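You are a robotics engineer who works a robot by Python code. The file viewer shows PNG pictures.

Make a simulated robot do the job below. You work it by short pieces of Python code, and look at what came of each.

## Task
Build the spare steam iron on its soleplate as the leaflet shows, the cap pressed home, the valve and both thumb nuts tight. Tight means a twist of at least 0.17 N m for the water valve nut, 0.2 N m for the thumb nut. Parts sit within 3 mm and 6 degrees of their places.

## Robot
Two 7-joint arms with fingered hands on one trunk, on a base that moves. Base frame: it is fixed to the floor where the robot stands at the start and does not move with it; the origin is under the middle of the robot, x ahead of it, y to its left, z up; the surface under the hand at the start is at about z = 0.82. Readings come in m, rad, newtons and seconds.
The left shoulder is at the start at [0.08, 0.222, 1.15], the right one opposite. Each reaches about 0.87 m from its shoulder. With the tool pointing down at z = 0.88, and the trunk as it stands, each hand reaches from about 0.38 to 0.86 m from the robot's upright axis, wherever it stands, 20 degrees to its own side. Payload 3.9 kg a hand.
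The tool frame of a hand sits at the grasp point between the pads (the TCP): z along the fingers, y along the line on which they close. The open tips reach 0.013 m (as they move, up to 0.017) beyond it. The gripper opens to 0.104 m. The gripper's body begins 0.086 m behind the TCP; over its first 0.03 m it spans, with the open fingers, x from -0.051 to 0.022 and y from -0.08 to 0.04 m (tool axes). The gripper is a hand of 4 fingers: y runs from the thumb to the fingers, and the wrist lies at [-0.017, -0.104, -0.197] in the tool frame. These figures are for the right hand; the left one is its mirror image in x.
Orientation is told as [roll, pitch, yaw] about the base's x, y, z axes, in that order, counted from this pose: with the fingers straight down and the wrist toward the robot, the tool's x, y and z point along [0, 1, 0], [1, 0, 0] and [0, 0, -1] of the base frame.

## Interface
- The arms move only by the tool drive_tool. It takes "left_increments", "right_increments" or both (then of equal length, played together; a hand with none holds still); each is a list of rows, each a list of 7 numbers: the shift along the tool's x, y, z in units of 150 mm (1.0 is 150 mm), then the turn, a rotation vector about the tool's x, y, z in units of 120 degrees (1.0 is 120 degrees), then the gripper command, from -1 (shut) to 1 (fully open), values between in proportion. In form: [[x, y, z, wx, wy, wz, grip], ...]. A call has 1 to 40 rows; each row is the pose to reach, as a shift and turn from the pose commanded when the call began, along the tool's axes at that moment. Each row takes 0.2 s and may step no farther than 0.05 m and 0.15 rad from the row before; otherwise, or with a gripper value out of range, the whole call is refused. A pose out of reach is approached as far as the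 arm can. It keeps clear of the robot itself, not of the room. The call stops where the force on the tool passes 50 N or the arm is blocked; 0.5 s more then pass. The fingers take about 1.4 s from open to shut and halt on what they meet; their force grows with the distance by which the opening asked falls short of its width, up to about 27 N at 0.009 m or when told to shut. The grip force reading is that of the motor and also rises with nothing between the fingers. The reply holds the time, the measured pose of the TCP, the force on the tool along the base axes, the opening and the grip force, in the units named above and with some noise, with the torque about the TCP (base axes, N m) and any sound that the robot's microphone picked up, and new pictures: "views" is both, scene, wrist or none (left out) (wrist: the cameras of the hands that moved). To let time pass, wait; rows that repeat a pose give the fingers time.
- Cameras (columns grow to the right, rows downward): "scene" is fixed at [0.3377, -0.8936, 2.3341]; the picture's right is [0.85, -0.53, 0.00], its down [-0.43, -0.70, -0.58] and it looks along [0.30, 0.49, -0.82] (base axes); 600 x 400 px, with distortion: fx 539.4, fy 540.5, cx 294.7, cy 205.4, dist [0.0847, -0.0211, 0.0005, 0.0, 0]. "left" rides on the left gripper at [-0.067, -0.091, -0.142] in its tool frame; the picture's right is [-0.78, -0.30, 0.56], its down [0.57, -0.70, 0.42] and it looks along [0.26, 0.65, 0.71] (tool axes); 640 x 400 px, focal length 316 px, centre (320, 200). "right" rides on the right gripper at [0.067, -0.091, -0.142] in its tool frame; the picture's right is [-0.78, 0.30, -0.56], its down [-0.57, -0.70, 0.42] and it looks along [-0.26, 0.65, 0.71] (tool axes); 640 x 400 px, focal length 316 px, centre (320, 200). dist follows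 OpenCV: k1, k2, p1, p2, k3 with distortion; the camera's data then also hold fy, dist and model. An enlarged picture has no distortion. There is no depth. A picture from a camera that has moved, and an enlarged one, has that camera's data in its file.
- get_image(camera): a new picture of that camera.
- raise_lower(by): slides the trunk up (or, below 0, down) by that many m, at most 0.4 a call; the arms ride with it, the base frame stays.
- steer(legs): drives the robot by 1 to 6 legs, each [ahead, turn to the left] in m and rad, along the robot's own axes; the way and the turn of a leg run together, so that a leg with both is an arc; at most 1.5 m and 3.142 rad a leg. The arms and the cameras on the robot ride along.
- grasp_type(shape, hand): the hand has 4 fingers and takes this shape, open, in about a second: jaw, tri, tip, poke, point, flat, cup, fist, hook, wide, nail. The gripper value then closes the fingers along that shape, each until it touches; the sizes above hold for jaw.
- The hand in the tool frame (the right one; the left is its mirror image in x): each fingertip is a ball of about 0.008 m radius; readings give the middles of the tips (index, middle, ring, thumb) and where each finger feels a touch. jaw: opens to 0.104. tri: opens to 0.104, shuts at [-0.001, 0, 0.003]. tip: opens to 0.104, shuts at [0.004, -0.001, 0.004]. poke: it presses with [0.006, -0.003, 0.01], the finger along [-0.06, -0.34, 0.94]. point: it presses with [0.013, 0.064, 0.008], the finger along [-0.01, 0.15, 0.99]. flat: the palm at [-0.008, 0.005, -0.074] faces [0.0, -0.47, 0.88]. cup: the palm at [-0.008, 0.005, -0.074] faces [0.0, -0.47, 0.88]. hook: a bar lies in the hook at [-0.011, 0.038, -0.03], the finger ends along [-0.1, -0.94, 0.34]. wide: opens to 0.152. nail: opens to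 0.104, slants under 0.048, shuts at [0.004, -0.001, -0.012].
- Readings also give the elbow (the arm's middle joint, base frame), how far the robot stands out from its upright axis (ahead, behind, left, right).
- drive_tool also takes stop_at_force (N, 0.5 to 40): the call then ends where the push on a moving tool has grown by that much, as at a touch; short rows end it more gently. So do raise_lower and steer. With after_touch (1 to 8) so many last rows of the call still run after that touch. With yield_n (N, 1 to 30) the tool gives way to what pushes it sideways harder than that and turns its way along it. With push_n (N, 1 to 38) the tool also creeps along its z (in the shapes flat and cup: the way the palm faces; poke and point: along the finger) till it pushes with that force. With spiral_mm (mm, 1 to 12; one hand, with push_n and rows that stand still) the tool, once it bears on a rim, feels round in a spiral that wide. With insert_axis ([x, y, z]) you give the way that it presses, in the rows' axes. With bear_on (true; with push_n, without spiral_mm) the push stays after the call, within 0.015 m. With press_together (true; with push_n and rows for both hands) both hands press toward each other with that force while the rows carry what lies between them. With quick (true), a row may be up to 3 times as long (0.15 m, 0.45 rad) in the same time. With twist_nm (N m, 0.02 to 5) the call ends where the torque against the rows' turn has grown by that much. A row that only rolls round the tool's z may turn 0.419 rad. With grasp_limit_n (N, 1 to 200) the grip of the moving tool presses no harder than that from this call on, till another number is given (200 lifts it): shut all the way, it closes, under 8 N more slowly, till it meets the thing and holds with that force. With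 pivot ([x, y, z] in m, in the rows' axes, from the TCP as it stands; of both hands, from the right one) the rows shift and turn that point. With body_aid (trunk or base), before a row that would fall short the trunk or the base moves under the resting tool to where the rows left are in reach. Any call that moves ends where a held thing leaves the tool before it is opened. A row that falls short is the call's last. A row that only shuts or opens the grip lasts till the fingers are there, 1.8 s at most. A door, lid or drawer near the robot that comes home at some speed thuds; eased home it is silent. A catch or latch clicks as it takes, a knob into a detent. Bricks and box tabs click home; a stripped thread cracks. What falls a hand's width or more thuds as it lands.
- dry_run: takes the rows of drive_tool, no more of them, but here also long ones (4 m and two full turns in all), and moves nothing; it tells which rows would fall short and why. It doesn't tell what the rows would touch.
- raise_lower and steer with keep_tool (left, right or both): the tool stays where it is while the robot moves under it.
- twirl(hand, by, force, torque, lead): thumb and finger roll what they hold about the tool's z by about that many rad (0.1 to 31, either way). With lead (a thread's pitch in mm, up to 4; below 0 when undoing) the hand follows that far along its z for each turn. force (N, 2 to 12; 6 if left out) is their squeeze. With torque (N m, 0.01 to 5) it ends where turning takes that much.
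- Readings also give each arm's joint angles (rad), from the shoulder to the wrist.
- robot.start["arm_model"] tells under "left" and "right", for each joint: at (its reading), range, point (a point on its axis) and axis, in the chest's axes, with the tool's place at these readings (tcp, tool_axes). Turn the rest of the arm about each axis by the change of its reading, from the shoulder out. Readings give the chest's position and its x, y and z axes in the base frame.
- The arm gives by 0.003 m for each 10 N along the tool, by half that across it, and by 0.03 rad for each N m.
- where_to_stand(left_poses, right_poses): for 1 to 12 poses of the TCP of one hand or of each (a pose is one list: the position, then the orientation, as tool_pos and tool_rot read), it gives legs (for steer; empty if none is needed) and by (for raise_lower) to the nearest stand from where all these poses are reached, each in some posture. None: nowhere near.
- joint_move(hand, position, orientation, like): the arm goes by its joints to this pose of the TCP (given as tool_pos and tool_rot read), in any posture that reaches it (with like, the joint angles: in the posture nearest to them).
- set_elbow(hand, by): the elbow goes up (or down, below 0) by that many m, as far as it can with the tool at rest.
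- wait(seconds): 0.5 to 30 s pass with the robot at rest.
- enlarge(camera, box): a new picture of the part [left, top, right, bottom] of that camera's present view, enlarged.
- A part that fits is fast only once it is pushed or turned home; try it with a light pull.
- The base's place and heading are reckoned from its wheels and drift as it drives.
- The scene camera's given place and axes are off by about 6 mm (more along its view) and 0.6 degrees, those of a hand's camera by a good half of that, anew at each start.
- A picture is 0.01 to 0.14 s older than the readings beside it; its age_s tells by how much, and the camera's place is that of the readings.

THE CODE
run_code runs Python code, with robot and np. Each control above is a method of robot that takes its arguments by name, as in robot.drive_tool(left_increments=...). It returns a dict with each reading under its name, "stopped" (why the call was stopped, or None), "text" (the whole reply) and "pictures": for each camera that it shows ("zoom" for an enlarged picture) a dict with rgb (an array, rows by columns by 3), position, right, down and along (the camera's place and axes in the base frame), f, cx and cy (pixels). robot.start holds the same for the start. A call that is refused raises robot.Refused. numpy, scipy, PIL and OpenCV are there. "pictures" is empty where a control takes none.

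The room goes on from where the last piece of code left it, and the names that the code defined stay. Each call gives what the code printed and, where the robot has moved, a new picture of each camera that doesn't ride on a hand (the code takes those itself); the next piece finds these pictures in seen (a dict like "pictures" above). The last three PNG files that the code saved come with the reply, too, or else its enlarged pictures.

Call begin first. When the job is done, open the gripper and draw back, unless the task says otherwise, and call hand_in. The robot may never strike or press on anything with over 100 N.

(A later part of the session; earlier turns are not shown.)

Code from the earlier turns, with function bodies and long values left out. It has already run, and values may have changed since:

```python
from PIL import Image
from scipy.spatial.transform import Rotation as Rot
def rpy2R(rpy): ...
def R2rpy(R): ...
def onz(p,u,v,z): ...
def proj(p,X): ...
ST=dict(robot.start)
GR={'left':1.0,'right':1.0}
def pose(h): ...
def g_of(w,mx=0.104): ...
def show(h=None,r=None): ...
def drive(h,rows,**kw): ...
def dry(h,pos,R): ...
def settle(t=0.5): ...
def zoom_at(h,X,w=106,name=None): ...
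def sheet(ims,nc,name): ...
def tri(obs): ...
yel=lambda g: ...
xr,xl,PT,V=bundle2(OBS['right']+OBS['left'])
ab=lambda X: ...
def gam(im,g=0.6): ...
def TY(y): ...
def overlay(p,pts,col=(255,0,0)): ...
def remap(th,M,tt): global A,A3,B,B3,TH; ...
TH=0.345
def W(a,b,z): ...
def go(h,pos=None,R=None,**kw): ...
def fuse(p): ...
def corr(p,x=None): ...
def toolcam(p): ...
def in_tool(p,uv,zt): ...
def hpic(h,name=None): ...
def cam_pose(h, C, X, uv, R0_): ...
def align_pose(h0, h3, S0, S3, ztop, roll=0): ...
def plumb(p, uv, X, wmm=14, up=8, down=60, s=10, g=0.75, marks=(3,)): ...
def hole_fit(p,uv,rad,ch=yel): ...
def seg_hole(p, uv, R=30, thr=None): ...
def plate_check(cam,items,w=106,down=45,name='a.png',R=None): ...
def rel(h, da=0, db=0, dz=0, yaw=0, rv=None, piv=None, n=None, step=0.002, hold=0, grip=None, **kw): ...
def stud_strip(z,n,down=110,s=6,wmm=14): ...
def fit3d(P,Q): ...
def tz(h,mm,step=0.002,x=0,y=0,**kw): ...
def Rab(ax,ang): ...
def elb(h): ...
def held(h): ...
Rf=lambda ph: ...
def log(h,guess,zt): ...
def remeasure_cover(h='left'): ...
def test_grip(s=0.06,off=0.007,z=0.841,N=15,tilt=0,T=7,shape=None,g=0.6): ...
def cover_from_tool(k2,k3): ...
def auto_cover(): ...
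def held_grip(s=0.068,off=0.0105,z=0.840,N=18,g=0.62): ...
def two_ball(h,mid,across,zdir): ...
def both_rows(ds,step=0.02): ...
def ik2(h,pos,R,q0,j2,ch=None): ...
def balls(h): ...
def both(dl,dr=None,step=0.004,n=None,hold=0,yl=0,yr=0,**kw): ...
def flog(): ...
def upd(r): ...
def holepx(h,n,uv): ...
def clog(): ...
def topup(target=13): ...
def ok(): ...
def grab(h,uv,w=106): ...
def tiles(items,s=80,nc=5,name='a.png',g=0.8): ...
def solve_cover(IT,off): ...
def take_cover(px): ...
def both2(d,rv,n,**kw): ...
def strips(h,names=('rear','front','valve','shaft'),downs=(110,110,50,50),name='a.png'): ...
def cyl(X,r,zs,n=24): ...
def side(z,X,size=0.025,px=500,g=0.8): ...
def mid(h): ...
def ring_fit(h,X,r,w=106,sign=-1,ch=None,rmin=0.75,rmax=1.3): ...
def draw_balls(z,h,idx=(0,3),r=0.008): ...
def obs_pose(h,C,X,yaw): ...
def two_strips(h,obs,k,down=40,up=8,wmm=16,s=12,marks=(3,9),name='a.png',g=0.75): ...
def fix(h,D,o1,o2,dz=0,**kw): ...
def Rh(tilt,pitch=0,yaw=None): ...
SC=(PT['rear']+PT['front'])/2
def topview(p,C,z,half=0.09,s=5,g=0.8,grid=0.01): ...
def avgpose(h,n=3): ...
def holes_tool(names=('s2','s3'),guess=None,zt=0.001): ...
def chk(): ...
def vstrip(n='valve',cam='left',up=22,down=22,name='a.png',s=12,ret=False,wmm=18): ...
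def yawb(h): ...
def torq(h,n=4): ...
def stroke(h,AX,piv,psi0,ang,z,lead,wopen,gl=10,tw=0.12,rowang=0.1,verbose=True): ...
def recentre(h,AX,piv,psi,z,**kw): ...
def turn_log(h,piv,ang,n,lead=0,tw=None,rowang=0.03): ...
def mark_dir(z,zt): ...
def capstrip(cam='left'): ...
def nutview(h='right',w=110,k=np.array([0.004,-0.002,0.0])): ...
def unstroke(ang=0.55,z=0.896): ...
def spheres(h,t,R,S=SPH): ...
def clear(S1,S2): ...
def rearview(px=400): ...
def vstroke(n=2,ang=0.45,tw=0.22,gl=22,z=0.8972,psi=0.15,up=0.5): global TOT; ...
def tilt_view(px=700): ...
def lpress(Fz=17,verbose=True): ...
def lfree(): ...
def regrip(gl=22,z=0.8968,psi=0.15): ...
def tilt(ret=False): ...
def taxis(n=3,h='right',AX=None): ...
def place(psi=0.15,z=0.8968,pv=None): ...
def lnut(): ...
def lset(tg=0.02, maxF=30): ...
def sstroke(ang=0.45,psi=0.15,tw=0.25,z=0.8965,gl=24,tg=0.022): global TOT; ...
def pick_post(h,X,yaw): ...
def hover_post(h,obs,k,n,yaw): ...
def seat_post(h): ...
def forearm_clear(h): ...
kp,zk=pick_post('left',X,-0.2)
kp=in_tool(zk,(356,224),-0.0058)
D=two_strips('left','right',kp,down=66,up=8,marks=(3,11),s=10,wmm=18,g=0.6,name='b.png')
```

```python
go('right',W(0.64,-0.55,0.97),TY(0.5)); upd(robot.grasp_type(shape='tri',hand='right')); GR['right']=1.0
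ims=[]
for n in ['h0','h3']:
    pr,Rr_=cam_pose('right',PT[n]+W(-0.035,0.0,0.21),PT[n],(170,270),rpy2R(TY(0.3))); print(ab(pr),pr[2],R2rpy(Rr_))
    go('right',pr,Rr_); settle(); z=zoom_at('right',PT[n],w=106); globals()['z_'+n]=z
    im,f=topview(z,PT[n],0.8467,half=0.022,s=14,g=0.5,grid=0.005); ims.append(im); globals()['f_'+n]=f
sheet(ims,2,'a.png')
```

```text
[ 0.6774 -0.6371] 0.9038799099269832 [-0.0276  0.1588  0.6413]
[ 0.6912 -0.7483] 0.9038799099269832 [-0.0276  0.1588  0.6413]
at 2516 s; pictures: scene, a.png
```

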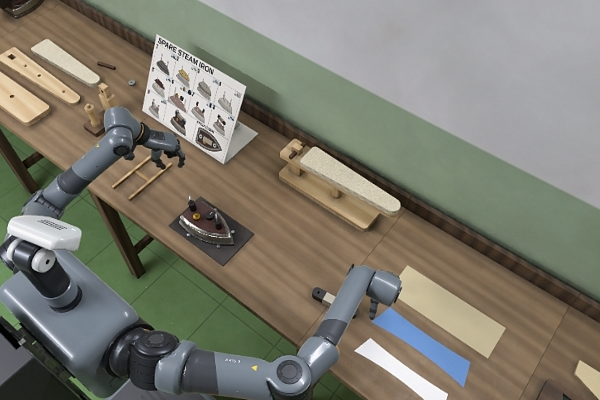

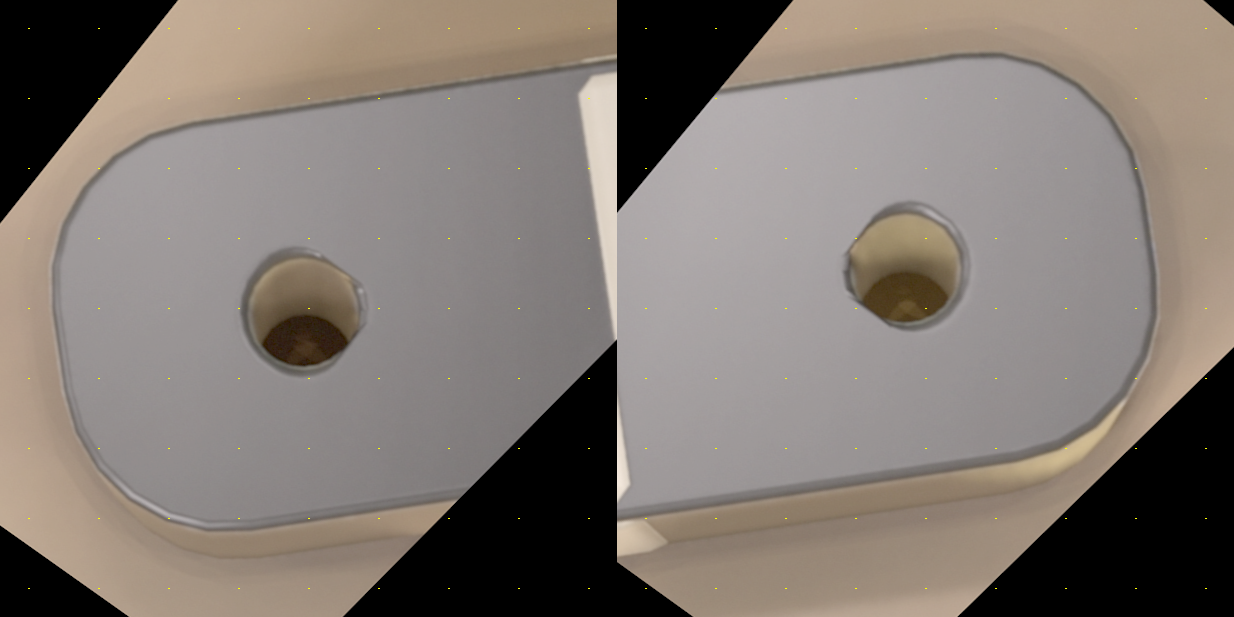

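```python
PT['h0']=f_h0(304,311); PT['h3']=f_h3(289,266); print(ab(PT['h0']),ab(PT['h3']),np.linalg.norm(PT['h0']-PT['h3']))
hc=(PT['h0']+PT['h3'])/2; ax=PT['h3']-PT['h0']; ax/=np.linalg.norm(ax); hy=np.arctan2(ax[1],ax[0])+np.pi/2; print(hy-TH)
pl,Rl=cam_pose('left',W(0.66,0.17,1.08),SC+[0,0,0.005],(450,170),rpy2R(TY(-1.4))); print(ab(pl),pl[2],R2rpy(Rl)); print(dry('left',pl,Rl)[:100])
go('left',pl,Rl)
Rg=rpy2R([0,0,hy])@Rot.from_rotvec([-0.02,0,0]).as_matrix()
go('right',np.r_[hc[:2],0.90],Rg,grip=g_of(0.05)); go('right',np.r_[hc[:2],0.865],Rg,step=0.01); t=avgpose('right',2); d=ab(hc-t)*1000; print(d,ST['right_fingertips'])
rel('right',d[0],d[1],(0.8395-t[2])*1000,step=0.003,stop_at_force=3); tg=avgpose('right',2); Rg=pose('right')[1]
drive('right',[[0,0,0,0,0,0,-1]]*3,grasp_limit_n=7); drive('right',[[0,0,0,0,0,0,-1]]*3,grasp_limit_n=20); print(ST['right_fingertips'],ST.get('right_touch'))
rel('right',0,0,10,step=0.003); settle(); print(ST['right_mean force'],ST.get('right_touch'))
k0=Rg.T@(PT['h0']-tg); k3=Rg.T@(PT['h3']-tg); print(k0,k3); t,R=pose('right')
zk=zoom_at('right',t+R@k0,w=130); Image.fromarray(gam(overlay(zk,[t+R@k0]),0.6)).save('a.png'); hpic('left','b.png');
```

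```text
[ 0.6278 -0.588 ] [ 0.6447 -0.6981] 0.11138183122959452
0.15320707270613415
[0.7138 0.014 ] 1.0043730865334695 [-0.2539 -0.6028 -1.0619]
every row is in reach
left fingertips at the last pose, as now bent (base frame): [[0.665, 0.241, 1.
OFF by 0.0045897918444703775 0.030661026398913376 bout the tool's z of: [0.0, -3.665]
trunk travel left (down, up): [-0.631, 0.309]
robot x, y, heading: [0.1584, -0.2219, 0.315]
stands out: [0.727, 0.24, 0.548, 0.538]
chest position: [0.1558, -0.2261, 1.1829]
chest axes: [[0.9496, 0.3133, 0.0003], [-0.3133, 0.9496, -0.0004], [-0.0004, 0.0003, 1.0]]
[-0.3648  3.1212] [[0.0101, 0.0339, 0.0039], [-0.0108, 0.0314, 0.0043], [-0.0306, -0.0066, -0.0544], [-0.0002, -0.0342, 0.0029]]
[[0.008, 0.0191, 0.0038], [-0.0113, 0.019, 0.0033], [-0.0307, -0.006, -0.0637], [-0.0001, -0.0215, 0.0026]] [[0.008, 0.0143, 0.0044], [-0.0115, 0.0129, 0.0026], None, [0.0006, -0.0163, 0.0029]]
[-0.42, 0.15, -1.6] [[0.0085, 0.0144, 0.004], [-0.0111, 0.0133, 0.0027], None, [0.0, -0.0158, 0.003]]
[ 0.0539 -0.0004 -0.0074] [-0.0575 -0.0007 -0.0074]
at 2529 s; pictures: scene, a.png, b.png
```

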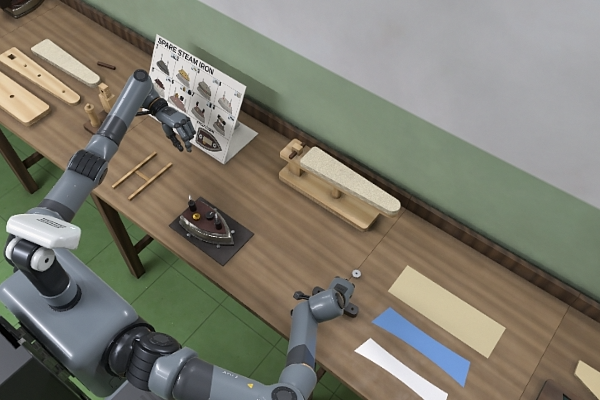

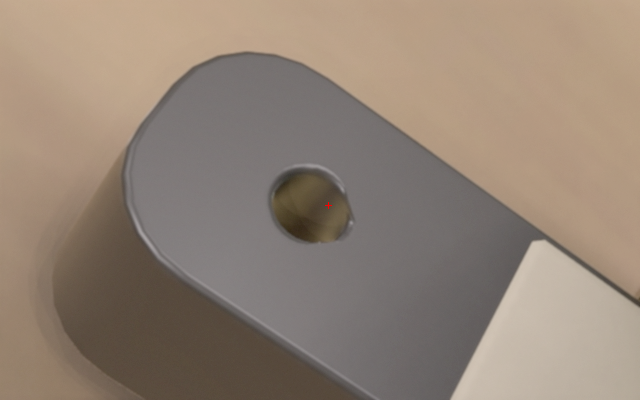

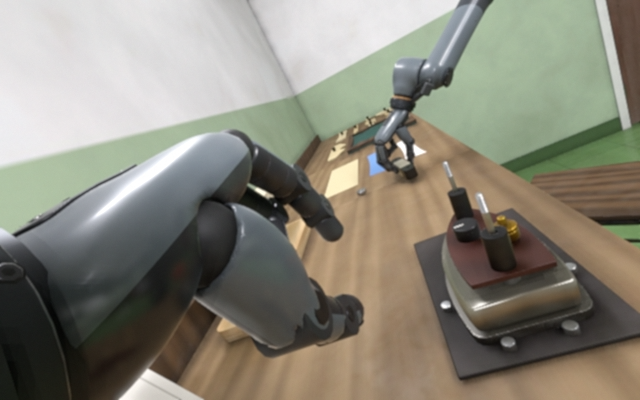

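```python
k0=in_tool(zk,(310,203),-0.0074); e1=in_tool(zk,(320,72),-0.0074); e2=in_tool(zk,(543,237),-0.0074); dv=(e2-e1)/np.linalg.norm(e2-e1); print(k0,dv)
k3=k0+0.112*dv
tgt,Rt=align_pose(k0,k3,PT['rear'],PT['front'],0.9585+0.026+0.010); Rt=Rt@Rot.from_rotvec([-0.02,0,0]).as_matrix(); tgt=np.r_[PT['rear'][:2],0.9945]-Rt@k0; print(ab(tgt),tgt[2],R2rpy(Rt))
go('right',W(0.63,-0.60,0.90),Rt,step=0.015); assert held('right')
go('right',W(0.61,-0.38,0.92),Rt,step=0.02); assert held('right')
go('right',W(0.605,-0.36,1.0),Rt,step=0.015); assert held('right')
go('right',tgt+[0,0,0.012],Rt,step=0.02); assert held('right')
go('right',tgt,Rt,step=0.004,stop_at_force=3); settle(); show('right'); print(ST['right_joint angles'])
def hchk(down=62):
    t,R=pose('right'); ims=[]; Ds=[]
    for cam,k,w in [('left',k0,106),('left',k3,106),('right',k0,150)]:
        X=t+R@k; z=zoom_at(cam,X-[0,0,0.028],w=w); uv=proj(corr(z),X) if cam=='left' else proj(toolcam(z),k)
        a,raw,r_=plumb(z,uv,X,wmm=19,up=8,down=down,s=10,marks=(3,),g=0.6); ims.append(a); Ds.append(ab(r_))
    sheet(ims,3,'a.png'); print(Ds); return np.array(Ds)
Dh=hchk(); hpic('left','b.png');
```

```text
[ 0.0562 -0.0015 -0.0074] [-0.9998 -0.0219  0.    ]
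[ 0.6047 -0.1559] 0.9871322560033441 [-0.     -0.02    0.3761]
right t 2539.6 pos [0.6202 0.0636 0.9876] rot [-0.001 -0.018  0.377] F [0.2, -0.5, -1.3] T [0.01, 0.0, 0.0] w 0.0231 gf 20.1 | stopped: None
[1.389, 0.435, -1.306, 1.836, 0.764, -1.573, 1.607]
[array([-0.9788,  0.2049]), array([-0.9893,  0.1461]), array([-0.102 , -0.9948])]
at 2540 s; pictures: scene, a.png, b.png
```

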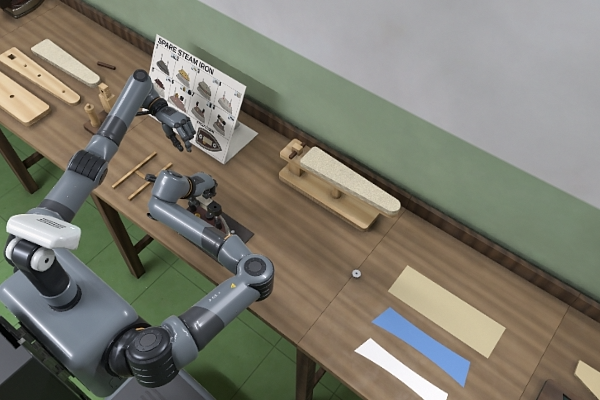

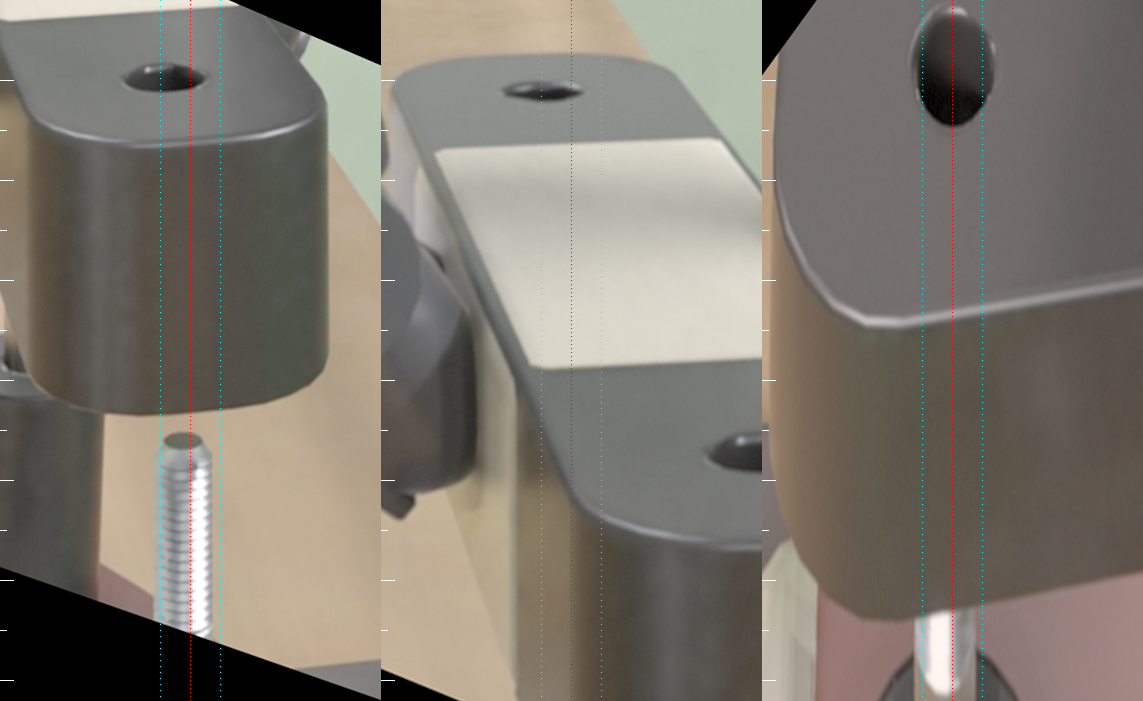

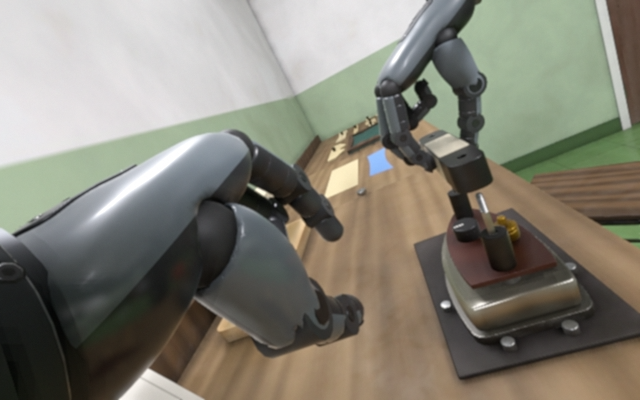

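```python
def hchk(down=88):
    t,R=pose('right'); ims=[]; Ds=[]
    z=zoom_at('left',t-[0,0,0.03],w=150)
    for k in [k0,k3]:
        X=t+R@k; a,raw,r_=plumb(z,proj(corr(z),X),X,wmm=19,up=8,down=down,s=10,marks=(3,),g=0.6); ims.append(a); Ds.append(ab(r_))
    X=t+R@k0; z=zoom_at('right',X-[0,0,0.035],w=160); a,raw,r_=plumb(z,proj(toolcam(z),k0),X,wmm=19,up=8,down=down,s=10,marks=(3,),g=0.6); ims.append(a); Ds.append(ab(r_))
    sheet(ims,3,'a.png'); print(Ds); return np.array(Ds)
rel('left',25,0,-15,step=0.01); settle(); Dh=hchk()
```

```text
[array([-0.9776,  0.2106]), array([-0.9886,  0.1503]), array([-0.102 , -0.9948])]
at 2541 s; pictures: scene, a.png
```

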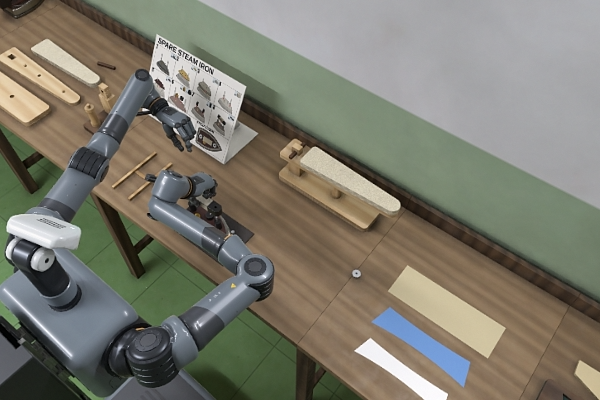

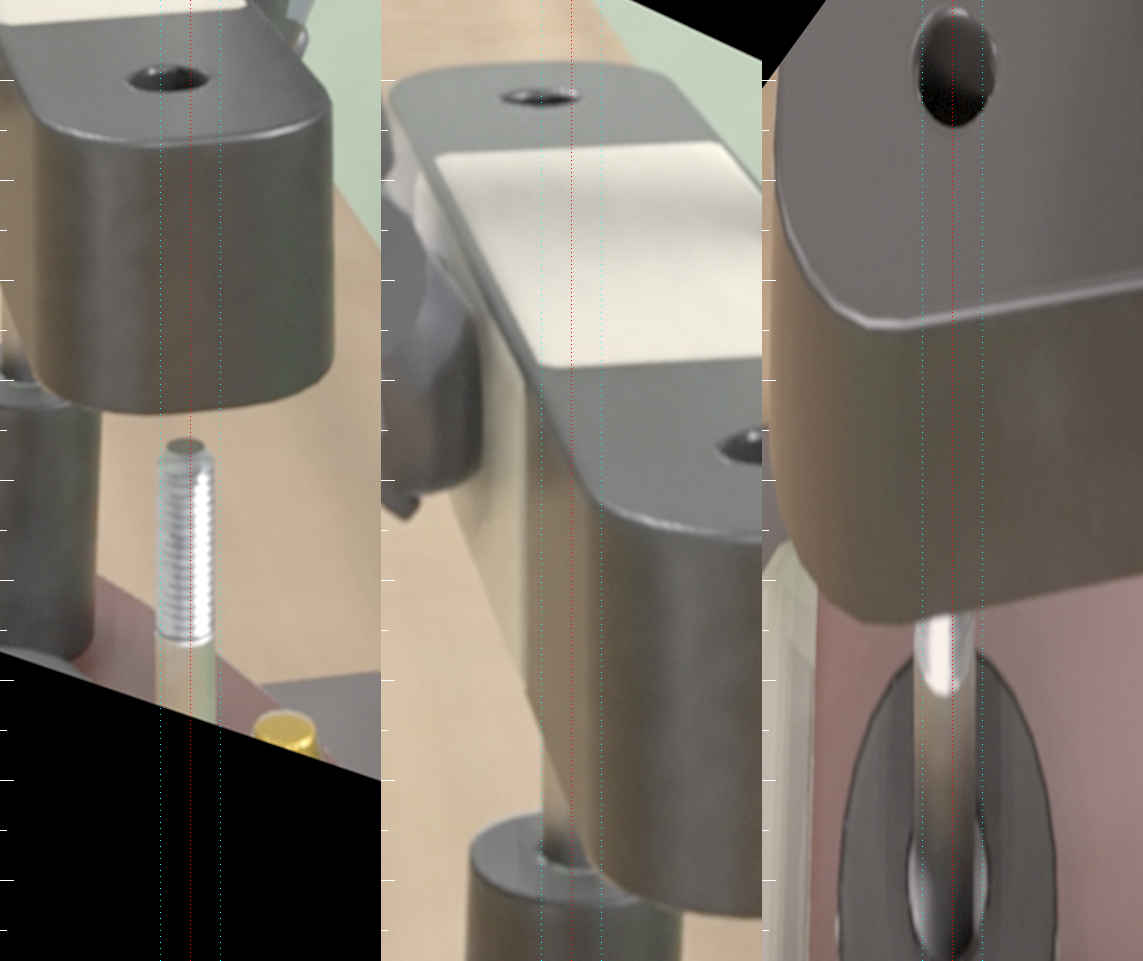

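```python
rel('right',-1.3,1.0,-5,yaw=-0.0117,rv=-0.011*A3,piv=k0+[0,0,0.026]); settle(); show('right'); Dh=hchk(80)
```

```text
right t 2542.2 pos [0.6185 0.0637 0.9823] rot [-0.011 -0.014  0.363] F [0.5, 0.1, -1.4] T [-0.04, -0.01, 0.01] w 0.023 gf 20.2 | stopped: None
[array([-0.9768,  0.2141]), array([-0.9876,  0.1568]), array([-0.1336, -0.991 ])]
at 2542 s; pictures: scene, a.png
```

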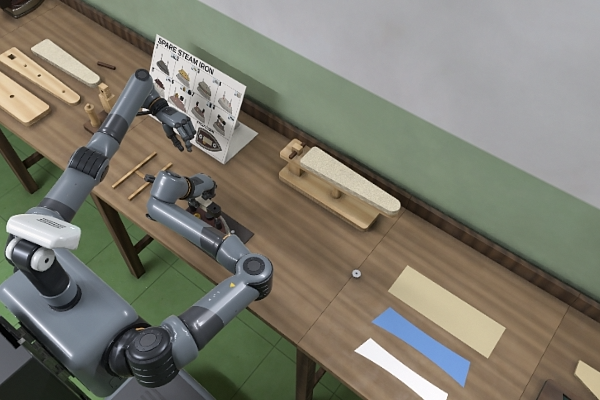

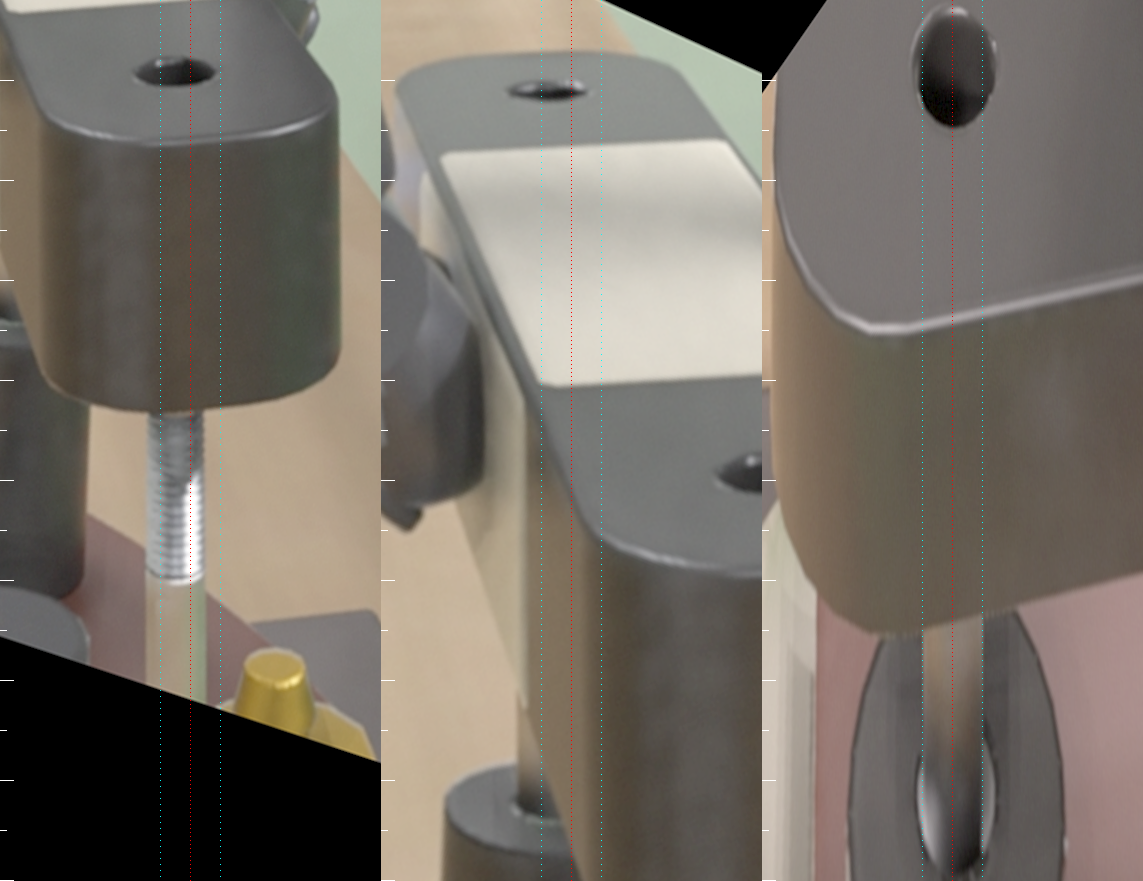

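```python
r=rel('right',0,0,-14,step=0.001,stop_at_force=2.5); settle(); print(pose('right')[0][2],ST['right_mean force'],held('right'))
for i in range(4):
    t,_=pose('right')
    if t[2]<0.943 or ST['right_mean force'][2]>1 or not held('right'): break
    r=rel('right',0,0,max(-14,(0.940-t[2])*1000),step=0.0015,stop_at_force=3.5); settle(); F=np.array(ST['right_mean force']); print(pose('right')[0][2],F,held('right'))
    f=ab(F)
    if np.linalg.norm(f)>1.0: rel('right',*(f/np.linalg.norm(f)*0.5),0)
t,R=pose('right'); zoom_at('left',t,w=170,name='a.png'); zoom_at('right',t+R@k0,w=170,name='b.png');
```

```text
0.9694 [0.78, -0.34, -1.45] True
0.9554 [-0.23  0.13 -1.04] True
0.9403 [-0.05 -0.81 -1.4 ] True
at 2552 s; pictures: scene, a.png, b.png
```

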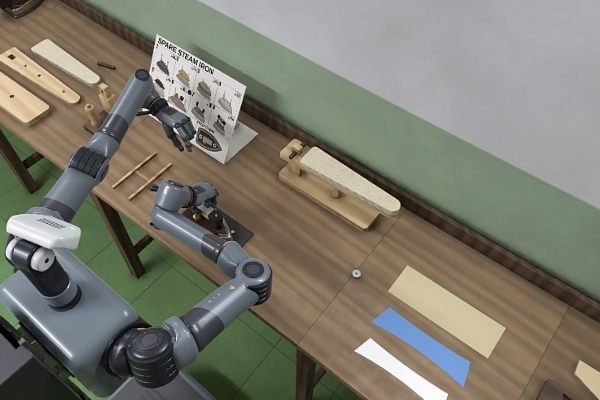

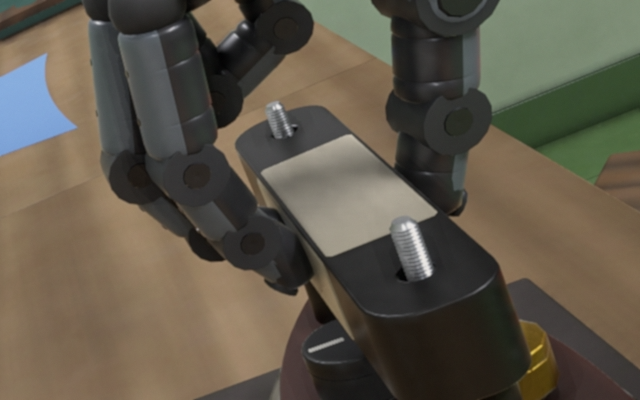

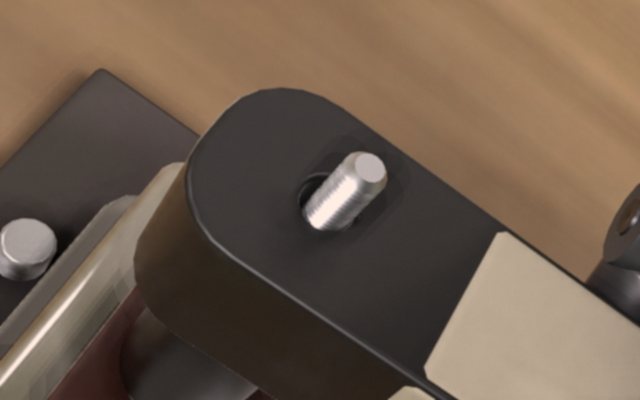

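```python
r=rel('right',0,0,-8,step=0.001,stop_at_force=3); settle(); print(pose('right')[0][2],ST['right_mean force'],ST.get('right_touch'),ST.get('heard'))
drive('right',[[0,0,0,0,0,0,g_of(0.05)]]*3); rel('right',0,0,60,step=0.008,stop_at_force=4); settle()
ims=[]
for n in ['rear','front']:
    z=zoom_at('left',PT[n]-[0,0,0.02],w=106); ims.append(stud_strip(z,n,50,s=10,wmm=20))
sheet(ims,2,'b.png')
go('right',W(0.66,-0.42,1.0),TY(0.0)); upd(robot.grasp_type(shape='tip',hand='right')); GR['right']=1.0
X=PT['nutR']; go('right',np.r_[(X+W(-0.01,-0.035,0))[:2],0.885],TY(0.0),grip=g_of(0.042)); settle(1)
zn1=zoom_at('right',X,w=106); Image.fromarray(overlay(zn1,[X])).save('a.png'); print(ST.get('heard'))
```

```text
STOPPED: stopped in row 7 (right hand): the force on the tool changed by as much as was asked; the commanded pose now lies on the
0.9377 [0.1, -0.82, -0.5] [[0.0091, 0.014, 0.0038], [-0.0101, 0.0134, 0.0041], None, [-0.0002, -0.0167, 0.003]] None
OFF by 0.004698595964830084 0.006835407374932771 out the tool's z of: [1.92, -1.047]
trunk travel left (down, up): [-0.633, 0.307]
robot x, y, heading: [0.1584, -0.2219, 0.315]
stands out: [0.743, 0.24, 0.547, 0.524]
chest position: [0.1567, -0.2249, 1.1808]
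chest axes: [[0.9497, 0.3133, -0.0005], [-0.3133, 0.9497, 0.0002], [0.0005, -0.0001, 1.0]]
None
at 2565 s; pictures: scene, b.png, a.png
```

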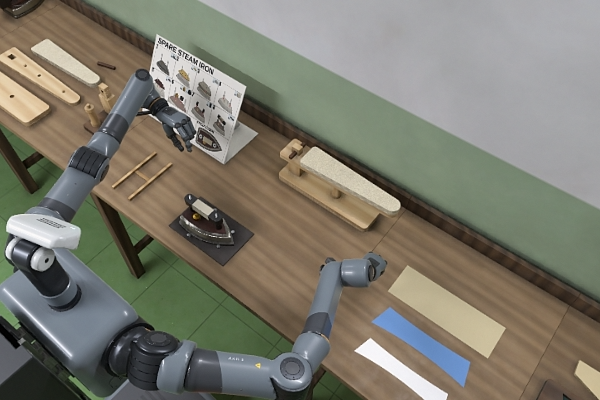

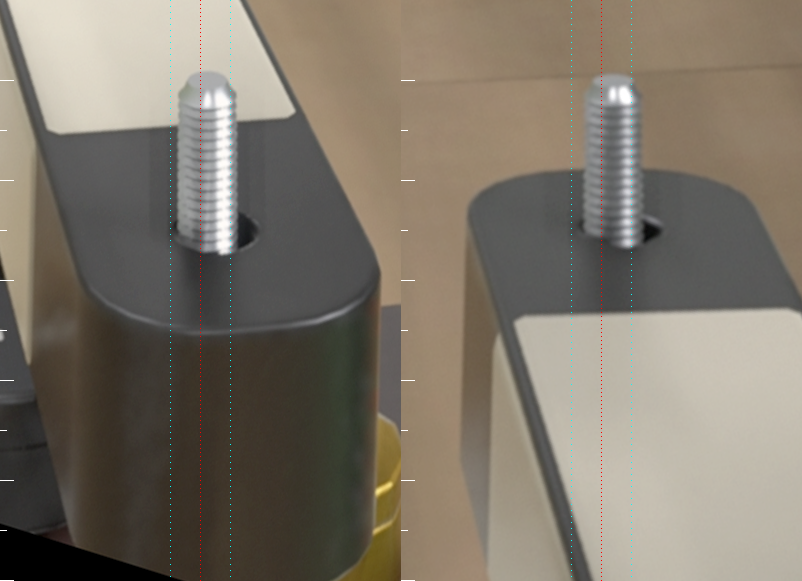

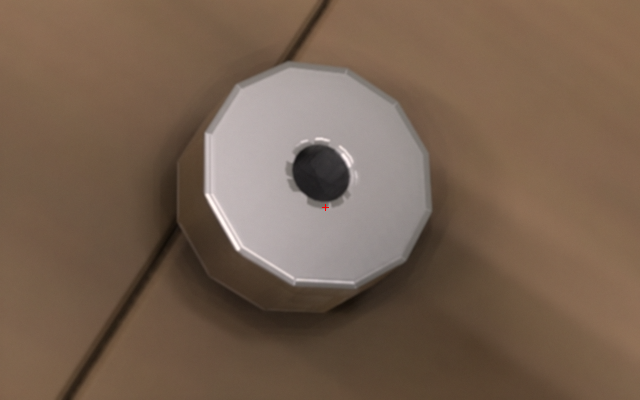

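```python
pr,Rr_=cam_pose('right',X+W(-0.19,-0.02,0.115),X,(200,150),rpy2R(TY(0.4))); print(ab(pr),pr[2],R2rpy(Rr_))
go('right',pr+[0,0,0.03],Rr_); go('right',pr,Rr_,stop_at_force=3); settle()
zn2=zoom_at('right',X,w=106); X=onz(corr(zn1),321,173,0.833); Image.fromarray(side(zn2,X,size=0.022,px=700)).save('a.png'); Image.fromarray(overlay(zn2,[X])).save('b.png')
```

```text
[ 0.7114 -0.7321] 0.8678689490986541 [-0.2302 -0.3843  0.5445]
at 2569 s; pictures: scene, a.png, b.png
```

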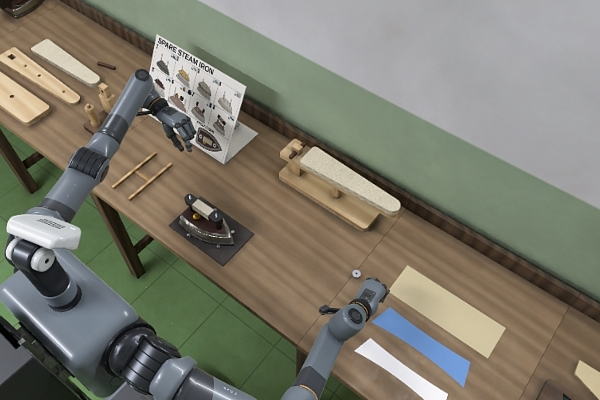

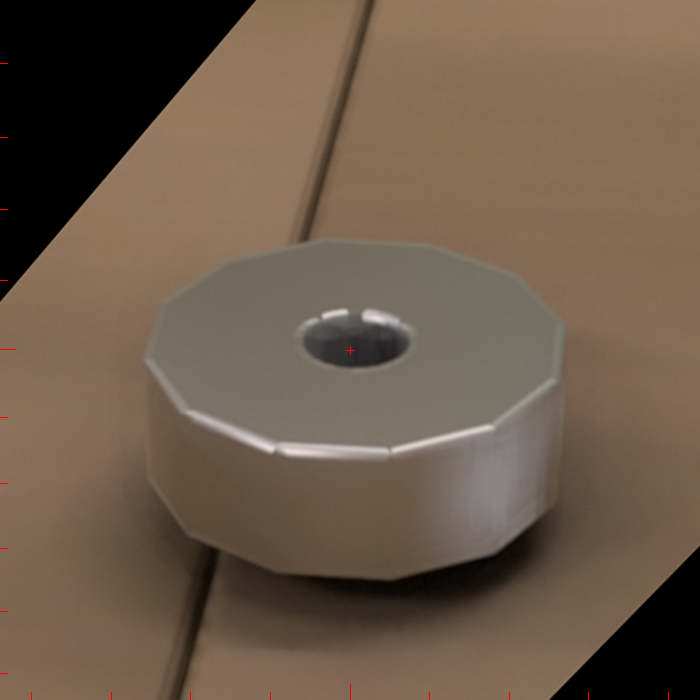

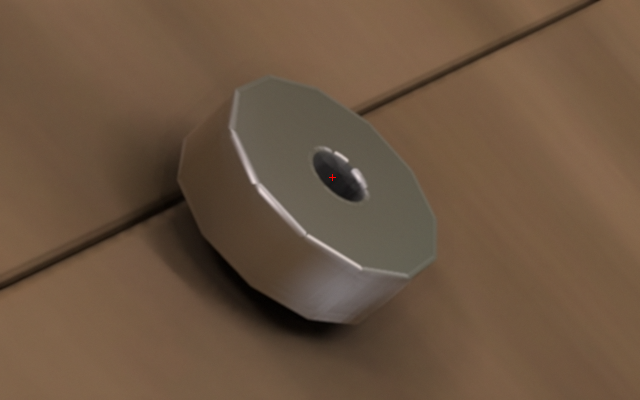

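```python
X,e=tri([(corr(zn1),(321,173)),(corr(zn2),(340.5,173.5))]); print(ab(X),X[2],e); X[2]=0.8335; PT['nutR']=X
go('right',pr+[0,0,0.04],Rr_); go('right',np.r_[X[:2],0.90],TY(0.0)); upd(robot.grasp_type(shape='nail',hand='right')); GR['right']=1.0
def hover_nut(h,X,yaw):
    Rn=rpy2R(TY(yaw)); drive(h,[[0,0,0,0,0,0,g_of(0.038)]]*3); settle(); m=mid(h); m[2]=0
    go(h,np.r_[(X-Rn@m)[:2],0.848],Rn,step=0.012); t=avgpose(h,2); R=pose(h)[1]
    z=zoom_at(h,X,w=150); Image.fromarray(overlay(z,cyl(X,0.013,[X[2]])+[np.r_[(t+R@mid(h))[:2],X[2]]])).save('a.png'); print(ST[h+'_fingertips']); return z
z=hover_nut('right',X,0.0)
```

```text
[ 0.7579 -0.6387] 0.8343187016663484 [0.0003 0.0003]
[[0.0094, 0.0261, -0.0126], [-0.011, -0.0039, -0.0447], [-0.0299, -0.0062, -0.0543], [0.0014, -0.028, -0.0126]]
at 2577 s; pictures: scene, a.png
```

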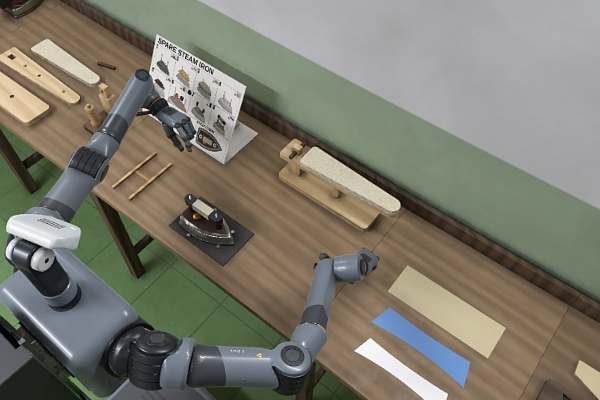

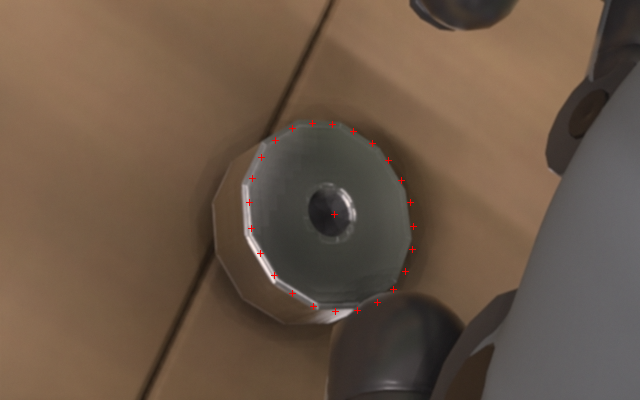

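```python
def pick_nut(h,z,uv):
    t,R=pose(h); X=onz(corr(z),*uv,0.8338); d=ab(X-(t+R@(mid(h)*[0.85,1,1])))*1000; print(d)
    rel(h,d[0],d[1],-22,step=0.004,stop_at_force=4)
    r=rel(h,0,0,-16,step=0.0015,stop_at_force=2.5); show(h)
    drive(h,[[0,0,0,0,0,0,-1]]*3,grasp_limit_n=7,push_n=2); show(h); zg=pose(h)[0][2]; print(ST[h+'_fingertips'],ST.get(h+'_touch'))
    rel(h,0,0,15,step=0.004); settle(); print(ST.get(h+'_touch'),ST[h+'_mean force'],ST[h+'_grip_width'])
    t,R=pose(h); k=mid(h); k[2]=zg-0.8335
    z=zoom_at(h,t+R@k,w=130); Image.fromarray(overlay(z,[t+R@k])).save('a.png'); return k,z
kn,zk=pick_nut('right',z,(331,212)); print(kn)
```

```text
[-0.2267  1.3638]
STOPPED: stopped in row 9 (right hand): the force on the tool changed by as much as was asked; the commanded pose now lies on the
right t 2580.7 pos [ 0.9355 -0.336   0.8169] rot [0.006 0.001 0.361] F [-0.4, -1.0, 1.1] T [-0.01, -0.01, -0.03] w 0.0378 gf 0.1 | stopped: stopped in row 9 (right hand): the force on the tool changed by as much as was asked; the commanded pose now lies on the row's line, as far along as the tool got
right t 2582.6 pos [ 0.9349 -0.3372  0.8162] rot [0.006 0.003 0.361] F [-0.2, -0.5, 1.2] T [0.01, 0.01, 0.0] w 0.0208 gf 7.1 | stopped: None
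[[0.0081, 0.0164, -0.0116], [-0.0114, -0.0032, -0.0538], [-0.03, -0.0071, -0.0607], [0.0, -0.0205, -0.0133]] [[0.008, 0.0116, -0.0105], None, None, [0.0019, -0.0136, -0.0115]]
[[0.0066, 0.0112, -0.0114], None, None, [0.0007, -0.0125, -0.0127]] [0.06, 0.2, -0.43] 0.0195
[ 0.004  -0.002  -0.0173]
at 2584 s; pictures: scene, a.png
```

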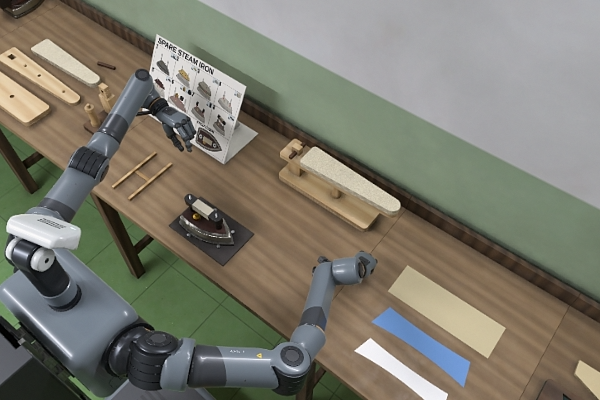

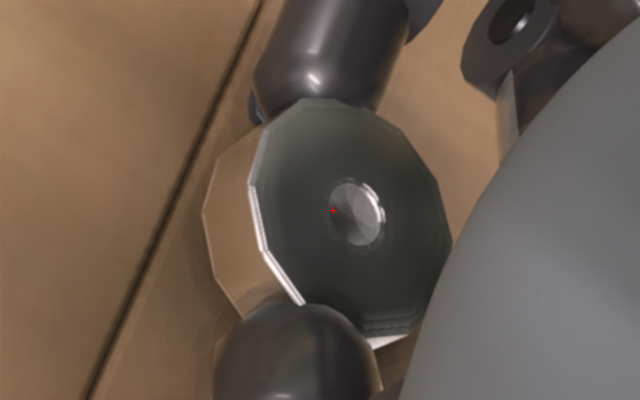

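```python
kn=in_tool(zk,(357,213),-0.0175); print(kn)
pl,Rl=cam_pose('left',W(0.635,0.14,1.02),SC+[0,0,0.0],(450,170),rpy2R(TY(-1.3))); print(ab(pl),pl[2],R2rpy(Rl)); go('left',pl,Rl,stop_at_force=3); print(ST['left_joint angles'])
Rp=rpy2R(TY(0.45))
go('right',W(0.70,-0.45,0.90),TY(0.2),step=0.02); assert held('right')
go('right',W(0.63,-0.32,0.985),Rp,step=0.02); assert held('right')
tgt=PT['front']+[0,0,0.013+0.008]-Rp@kn
go('right',tgt+[0,0,0.015],Rp,step=0.015); go('right',tgt,Rp,step=0.004,stop_at_force=3); settle(); show('right'); print(ST['right_joint angles'])
D=two_strips('right','left',kn,down=45,up=10,marks=(3,13),s=11,wmm=18)
```

```text
[ 0.0017 -0.0008 -0.0175]
[ 0.6975 -0.0207] 0.9633038627753978 [-0.3296 -0.7244 -0.9463]
[0.81, 0.641, 0.113, 0.812, 1.876, -1.822, -1.182]
right t 2595.8 pos [0.6384 0.01   0.9609] rot [-0.001  0.002  0.805] F [0.2, 0.7, 0.1] T [-0.01, 0.01, 0.02] w 0.0192 gf 7.0 | stopped: None
[1.222, 0.7, -1.258, 2.007, 0.778, -1.251, 1.14]
dirs [array([-0.9951,  0.0993]), array([-0.1889, -0.982 ])]
at 2596 s; pictures: scene, a.png
```

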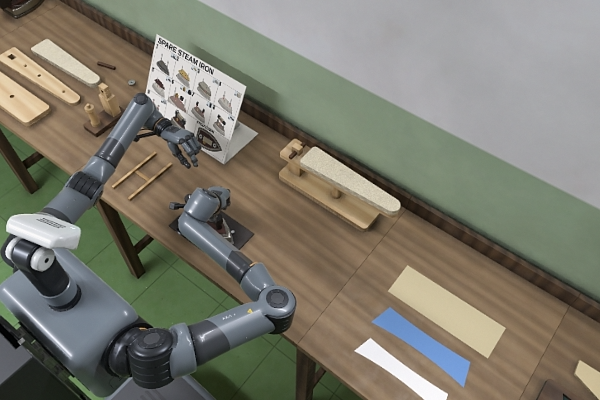

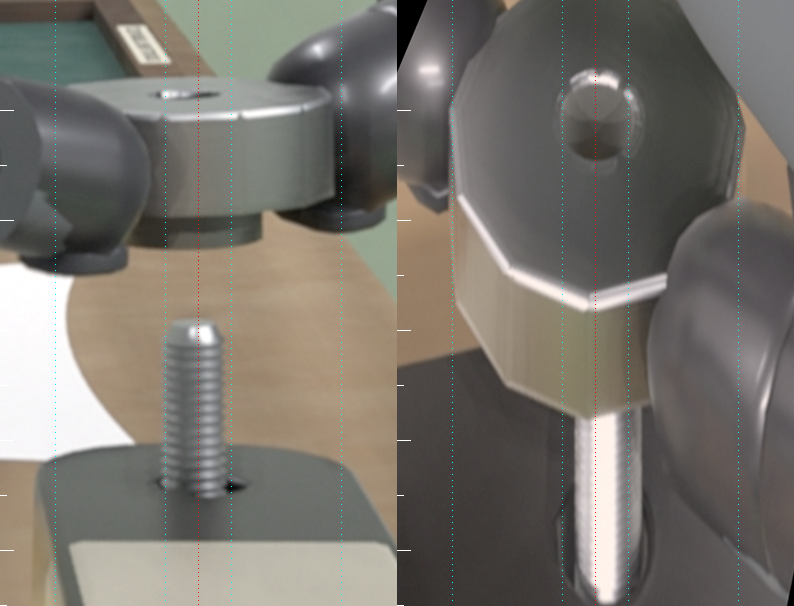

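```python
kb=kn+[0,0,0.013]
fix('right',D,0.3,0.65,dz=-4,rv=-0.02*B3,piv=kb); settle()
D=two_strips('right','left',kn,down=40,up=10,marks=(3,13),s=11,wmm=18,name='b.png')
r=rel('right',0,0,-18,step=0.001,stop_at_force=2.2); settle(); show('right'); print(ST['right_mean force'],ST.get('right_touch'))
D=two_strips('right','left',kn,down=35,up=10,marks=(3,13),s=11,wmm=18)
```

```text
shift [-0.3606 -0.5926]
dirs [array([-0.9951,  0.0993]), array([-0.1845, -0.9828])]
STOPPED: stopped in row 8 (right hand): the force on the tool changed by as much as was asked; the commanded pose now lies on the
right t 2599.7 pos [0.6387 0.0118 0.9541] rot [-0.008 -0.014  0.805] F [-0.3, 0.9, 1.2] T [-0.03, 0.01, -0.01] w 0.02 gf 6.9 | stopped: None
[-0.94, -0.35, 0.97] [[0.0081, 0.0113, -0.0123], None, None, [0.0021, -0.0143, -0.0128]]
dirs [array([-0.9952,  0.0975]), array([-0.1836, -0.983 ])]
at 2600 s; pictures: scene, b.png, a.png
```

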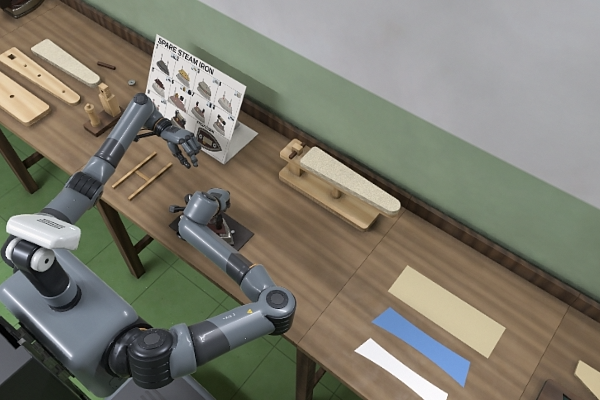

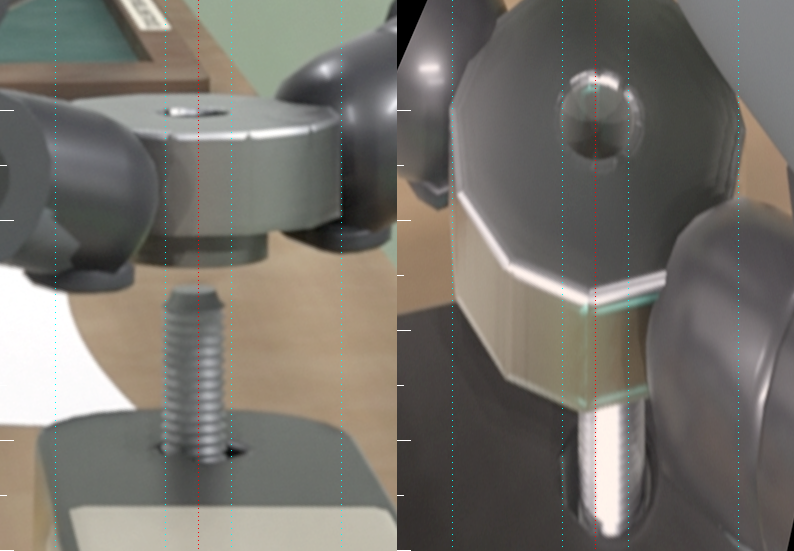

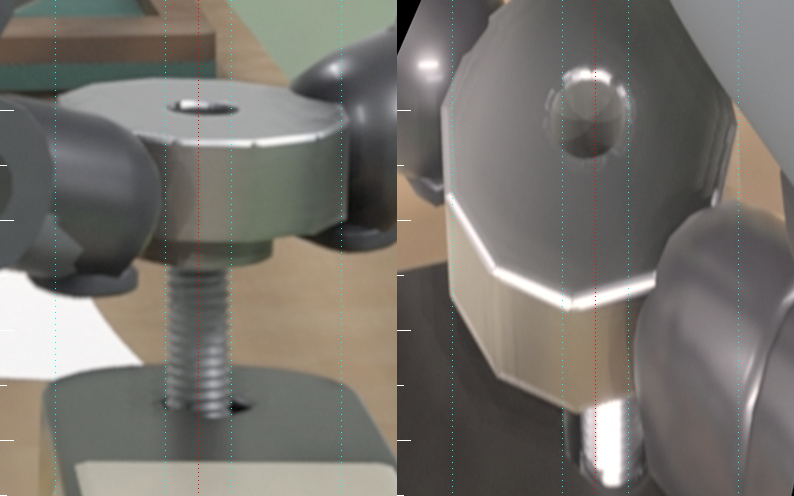

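```python
fix('right',D,-0.2,1.2,dz=3); settle(); D=two_strips('right','left',kn,down=40,up=10,marks=(3,13),s=11,wmm=18)
```

```text
shift [ 0.0799 -1.2357]
dirs [array([-0.9953,  0.0966]), array([-0.1843, -0.9829])]
at 2601 s; pictures: scene, a.png
```

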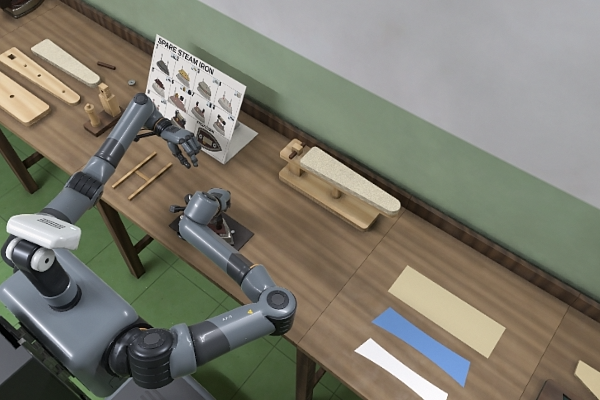

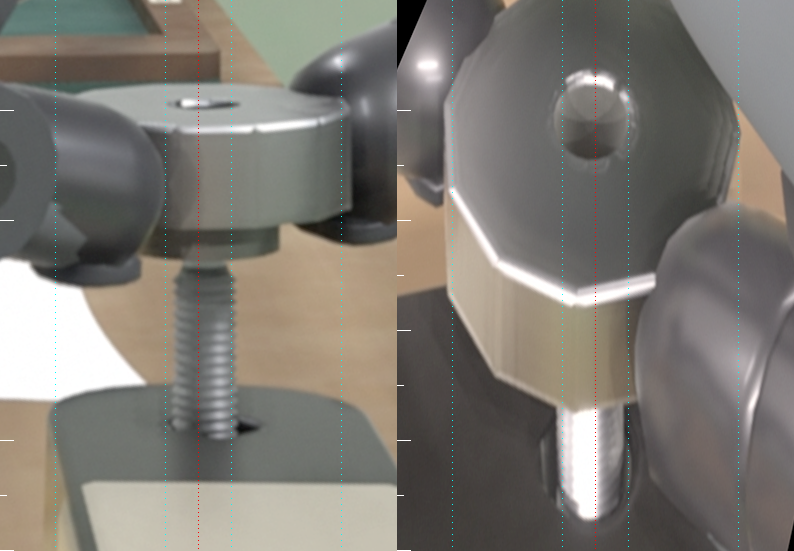

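```python
r=rel('right',0.15,0.1,-16,step=0.001,stop_at_force=2.2); settle(); show('right'); print(ST['right_mean force'],ST.get('right_touch'))
D=two_strips('right','left',kn,down=35,up=10,marks=(3,13),s=11,wmm=18)
```

```text
STOPPED: stopped in row 15 (right hand): the force on the tool changed by as much as was asked; the commanded pose now lies on th
right t 2604.7 pos [0.6388 0.0113 0.9425] rot [-0.008 -0.014  0.805] F [0.1, -1.0, -1.3] T [-0.02, 0.0, 0.0] w 0.0193 gf 7.3 | stopped: None
[-0.43, -0.2, -1.66] [[0.0065, 0.0104, -0.0123], None, None, [0.0019, -0.0137, -0.0133]]
dirs [array([-0.9952,  0.0982]), array([-0.1838, -0.983 ])]
at 2605 s; pictures: scene, a.png
```

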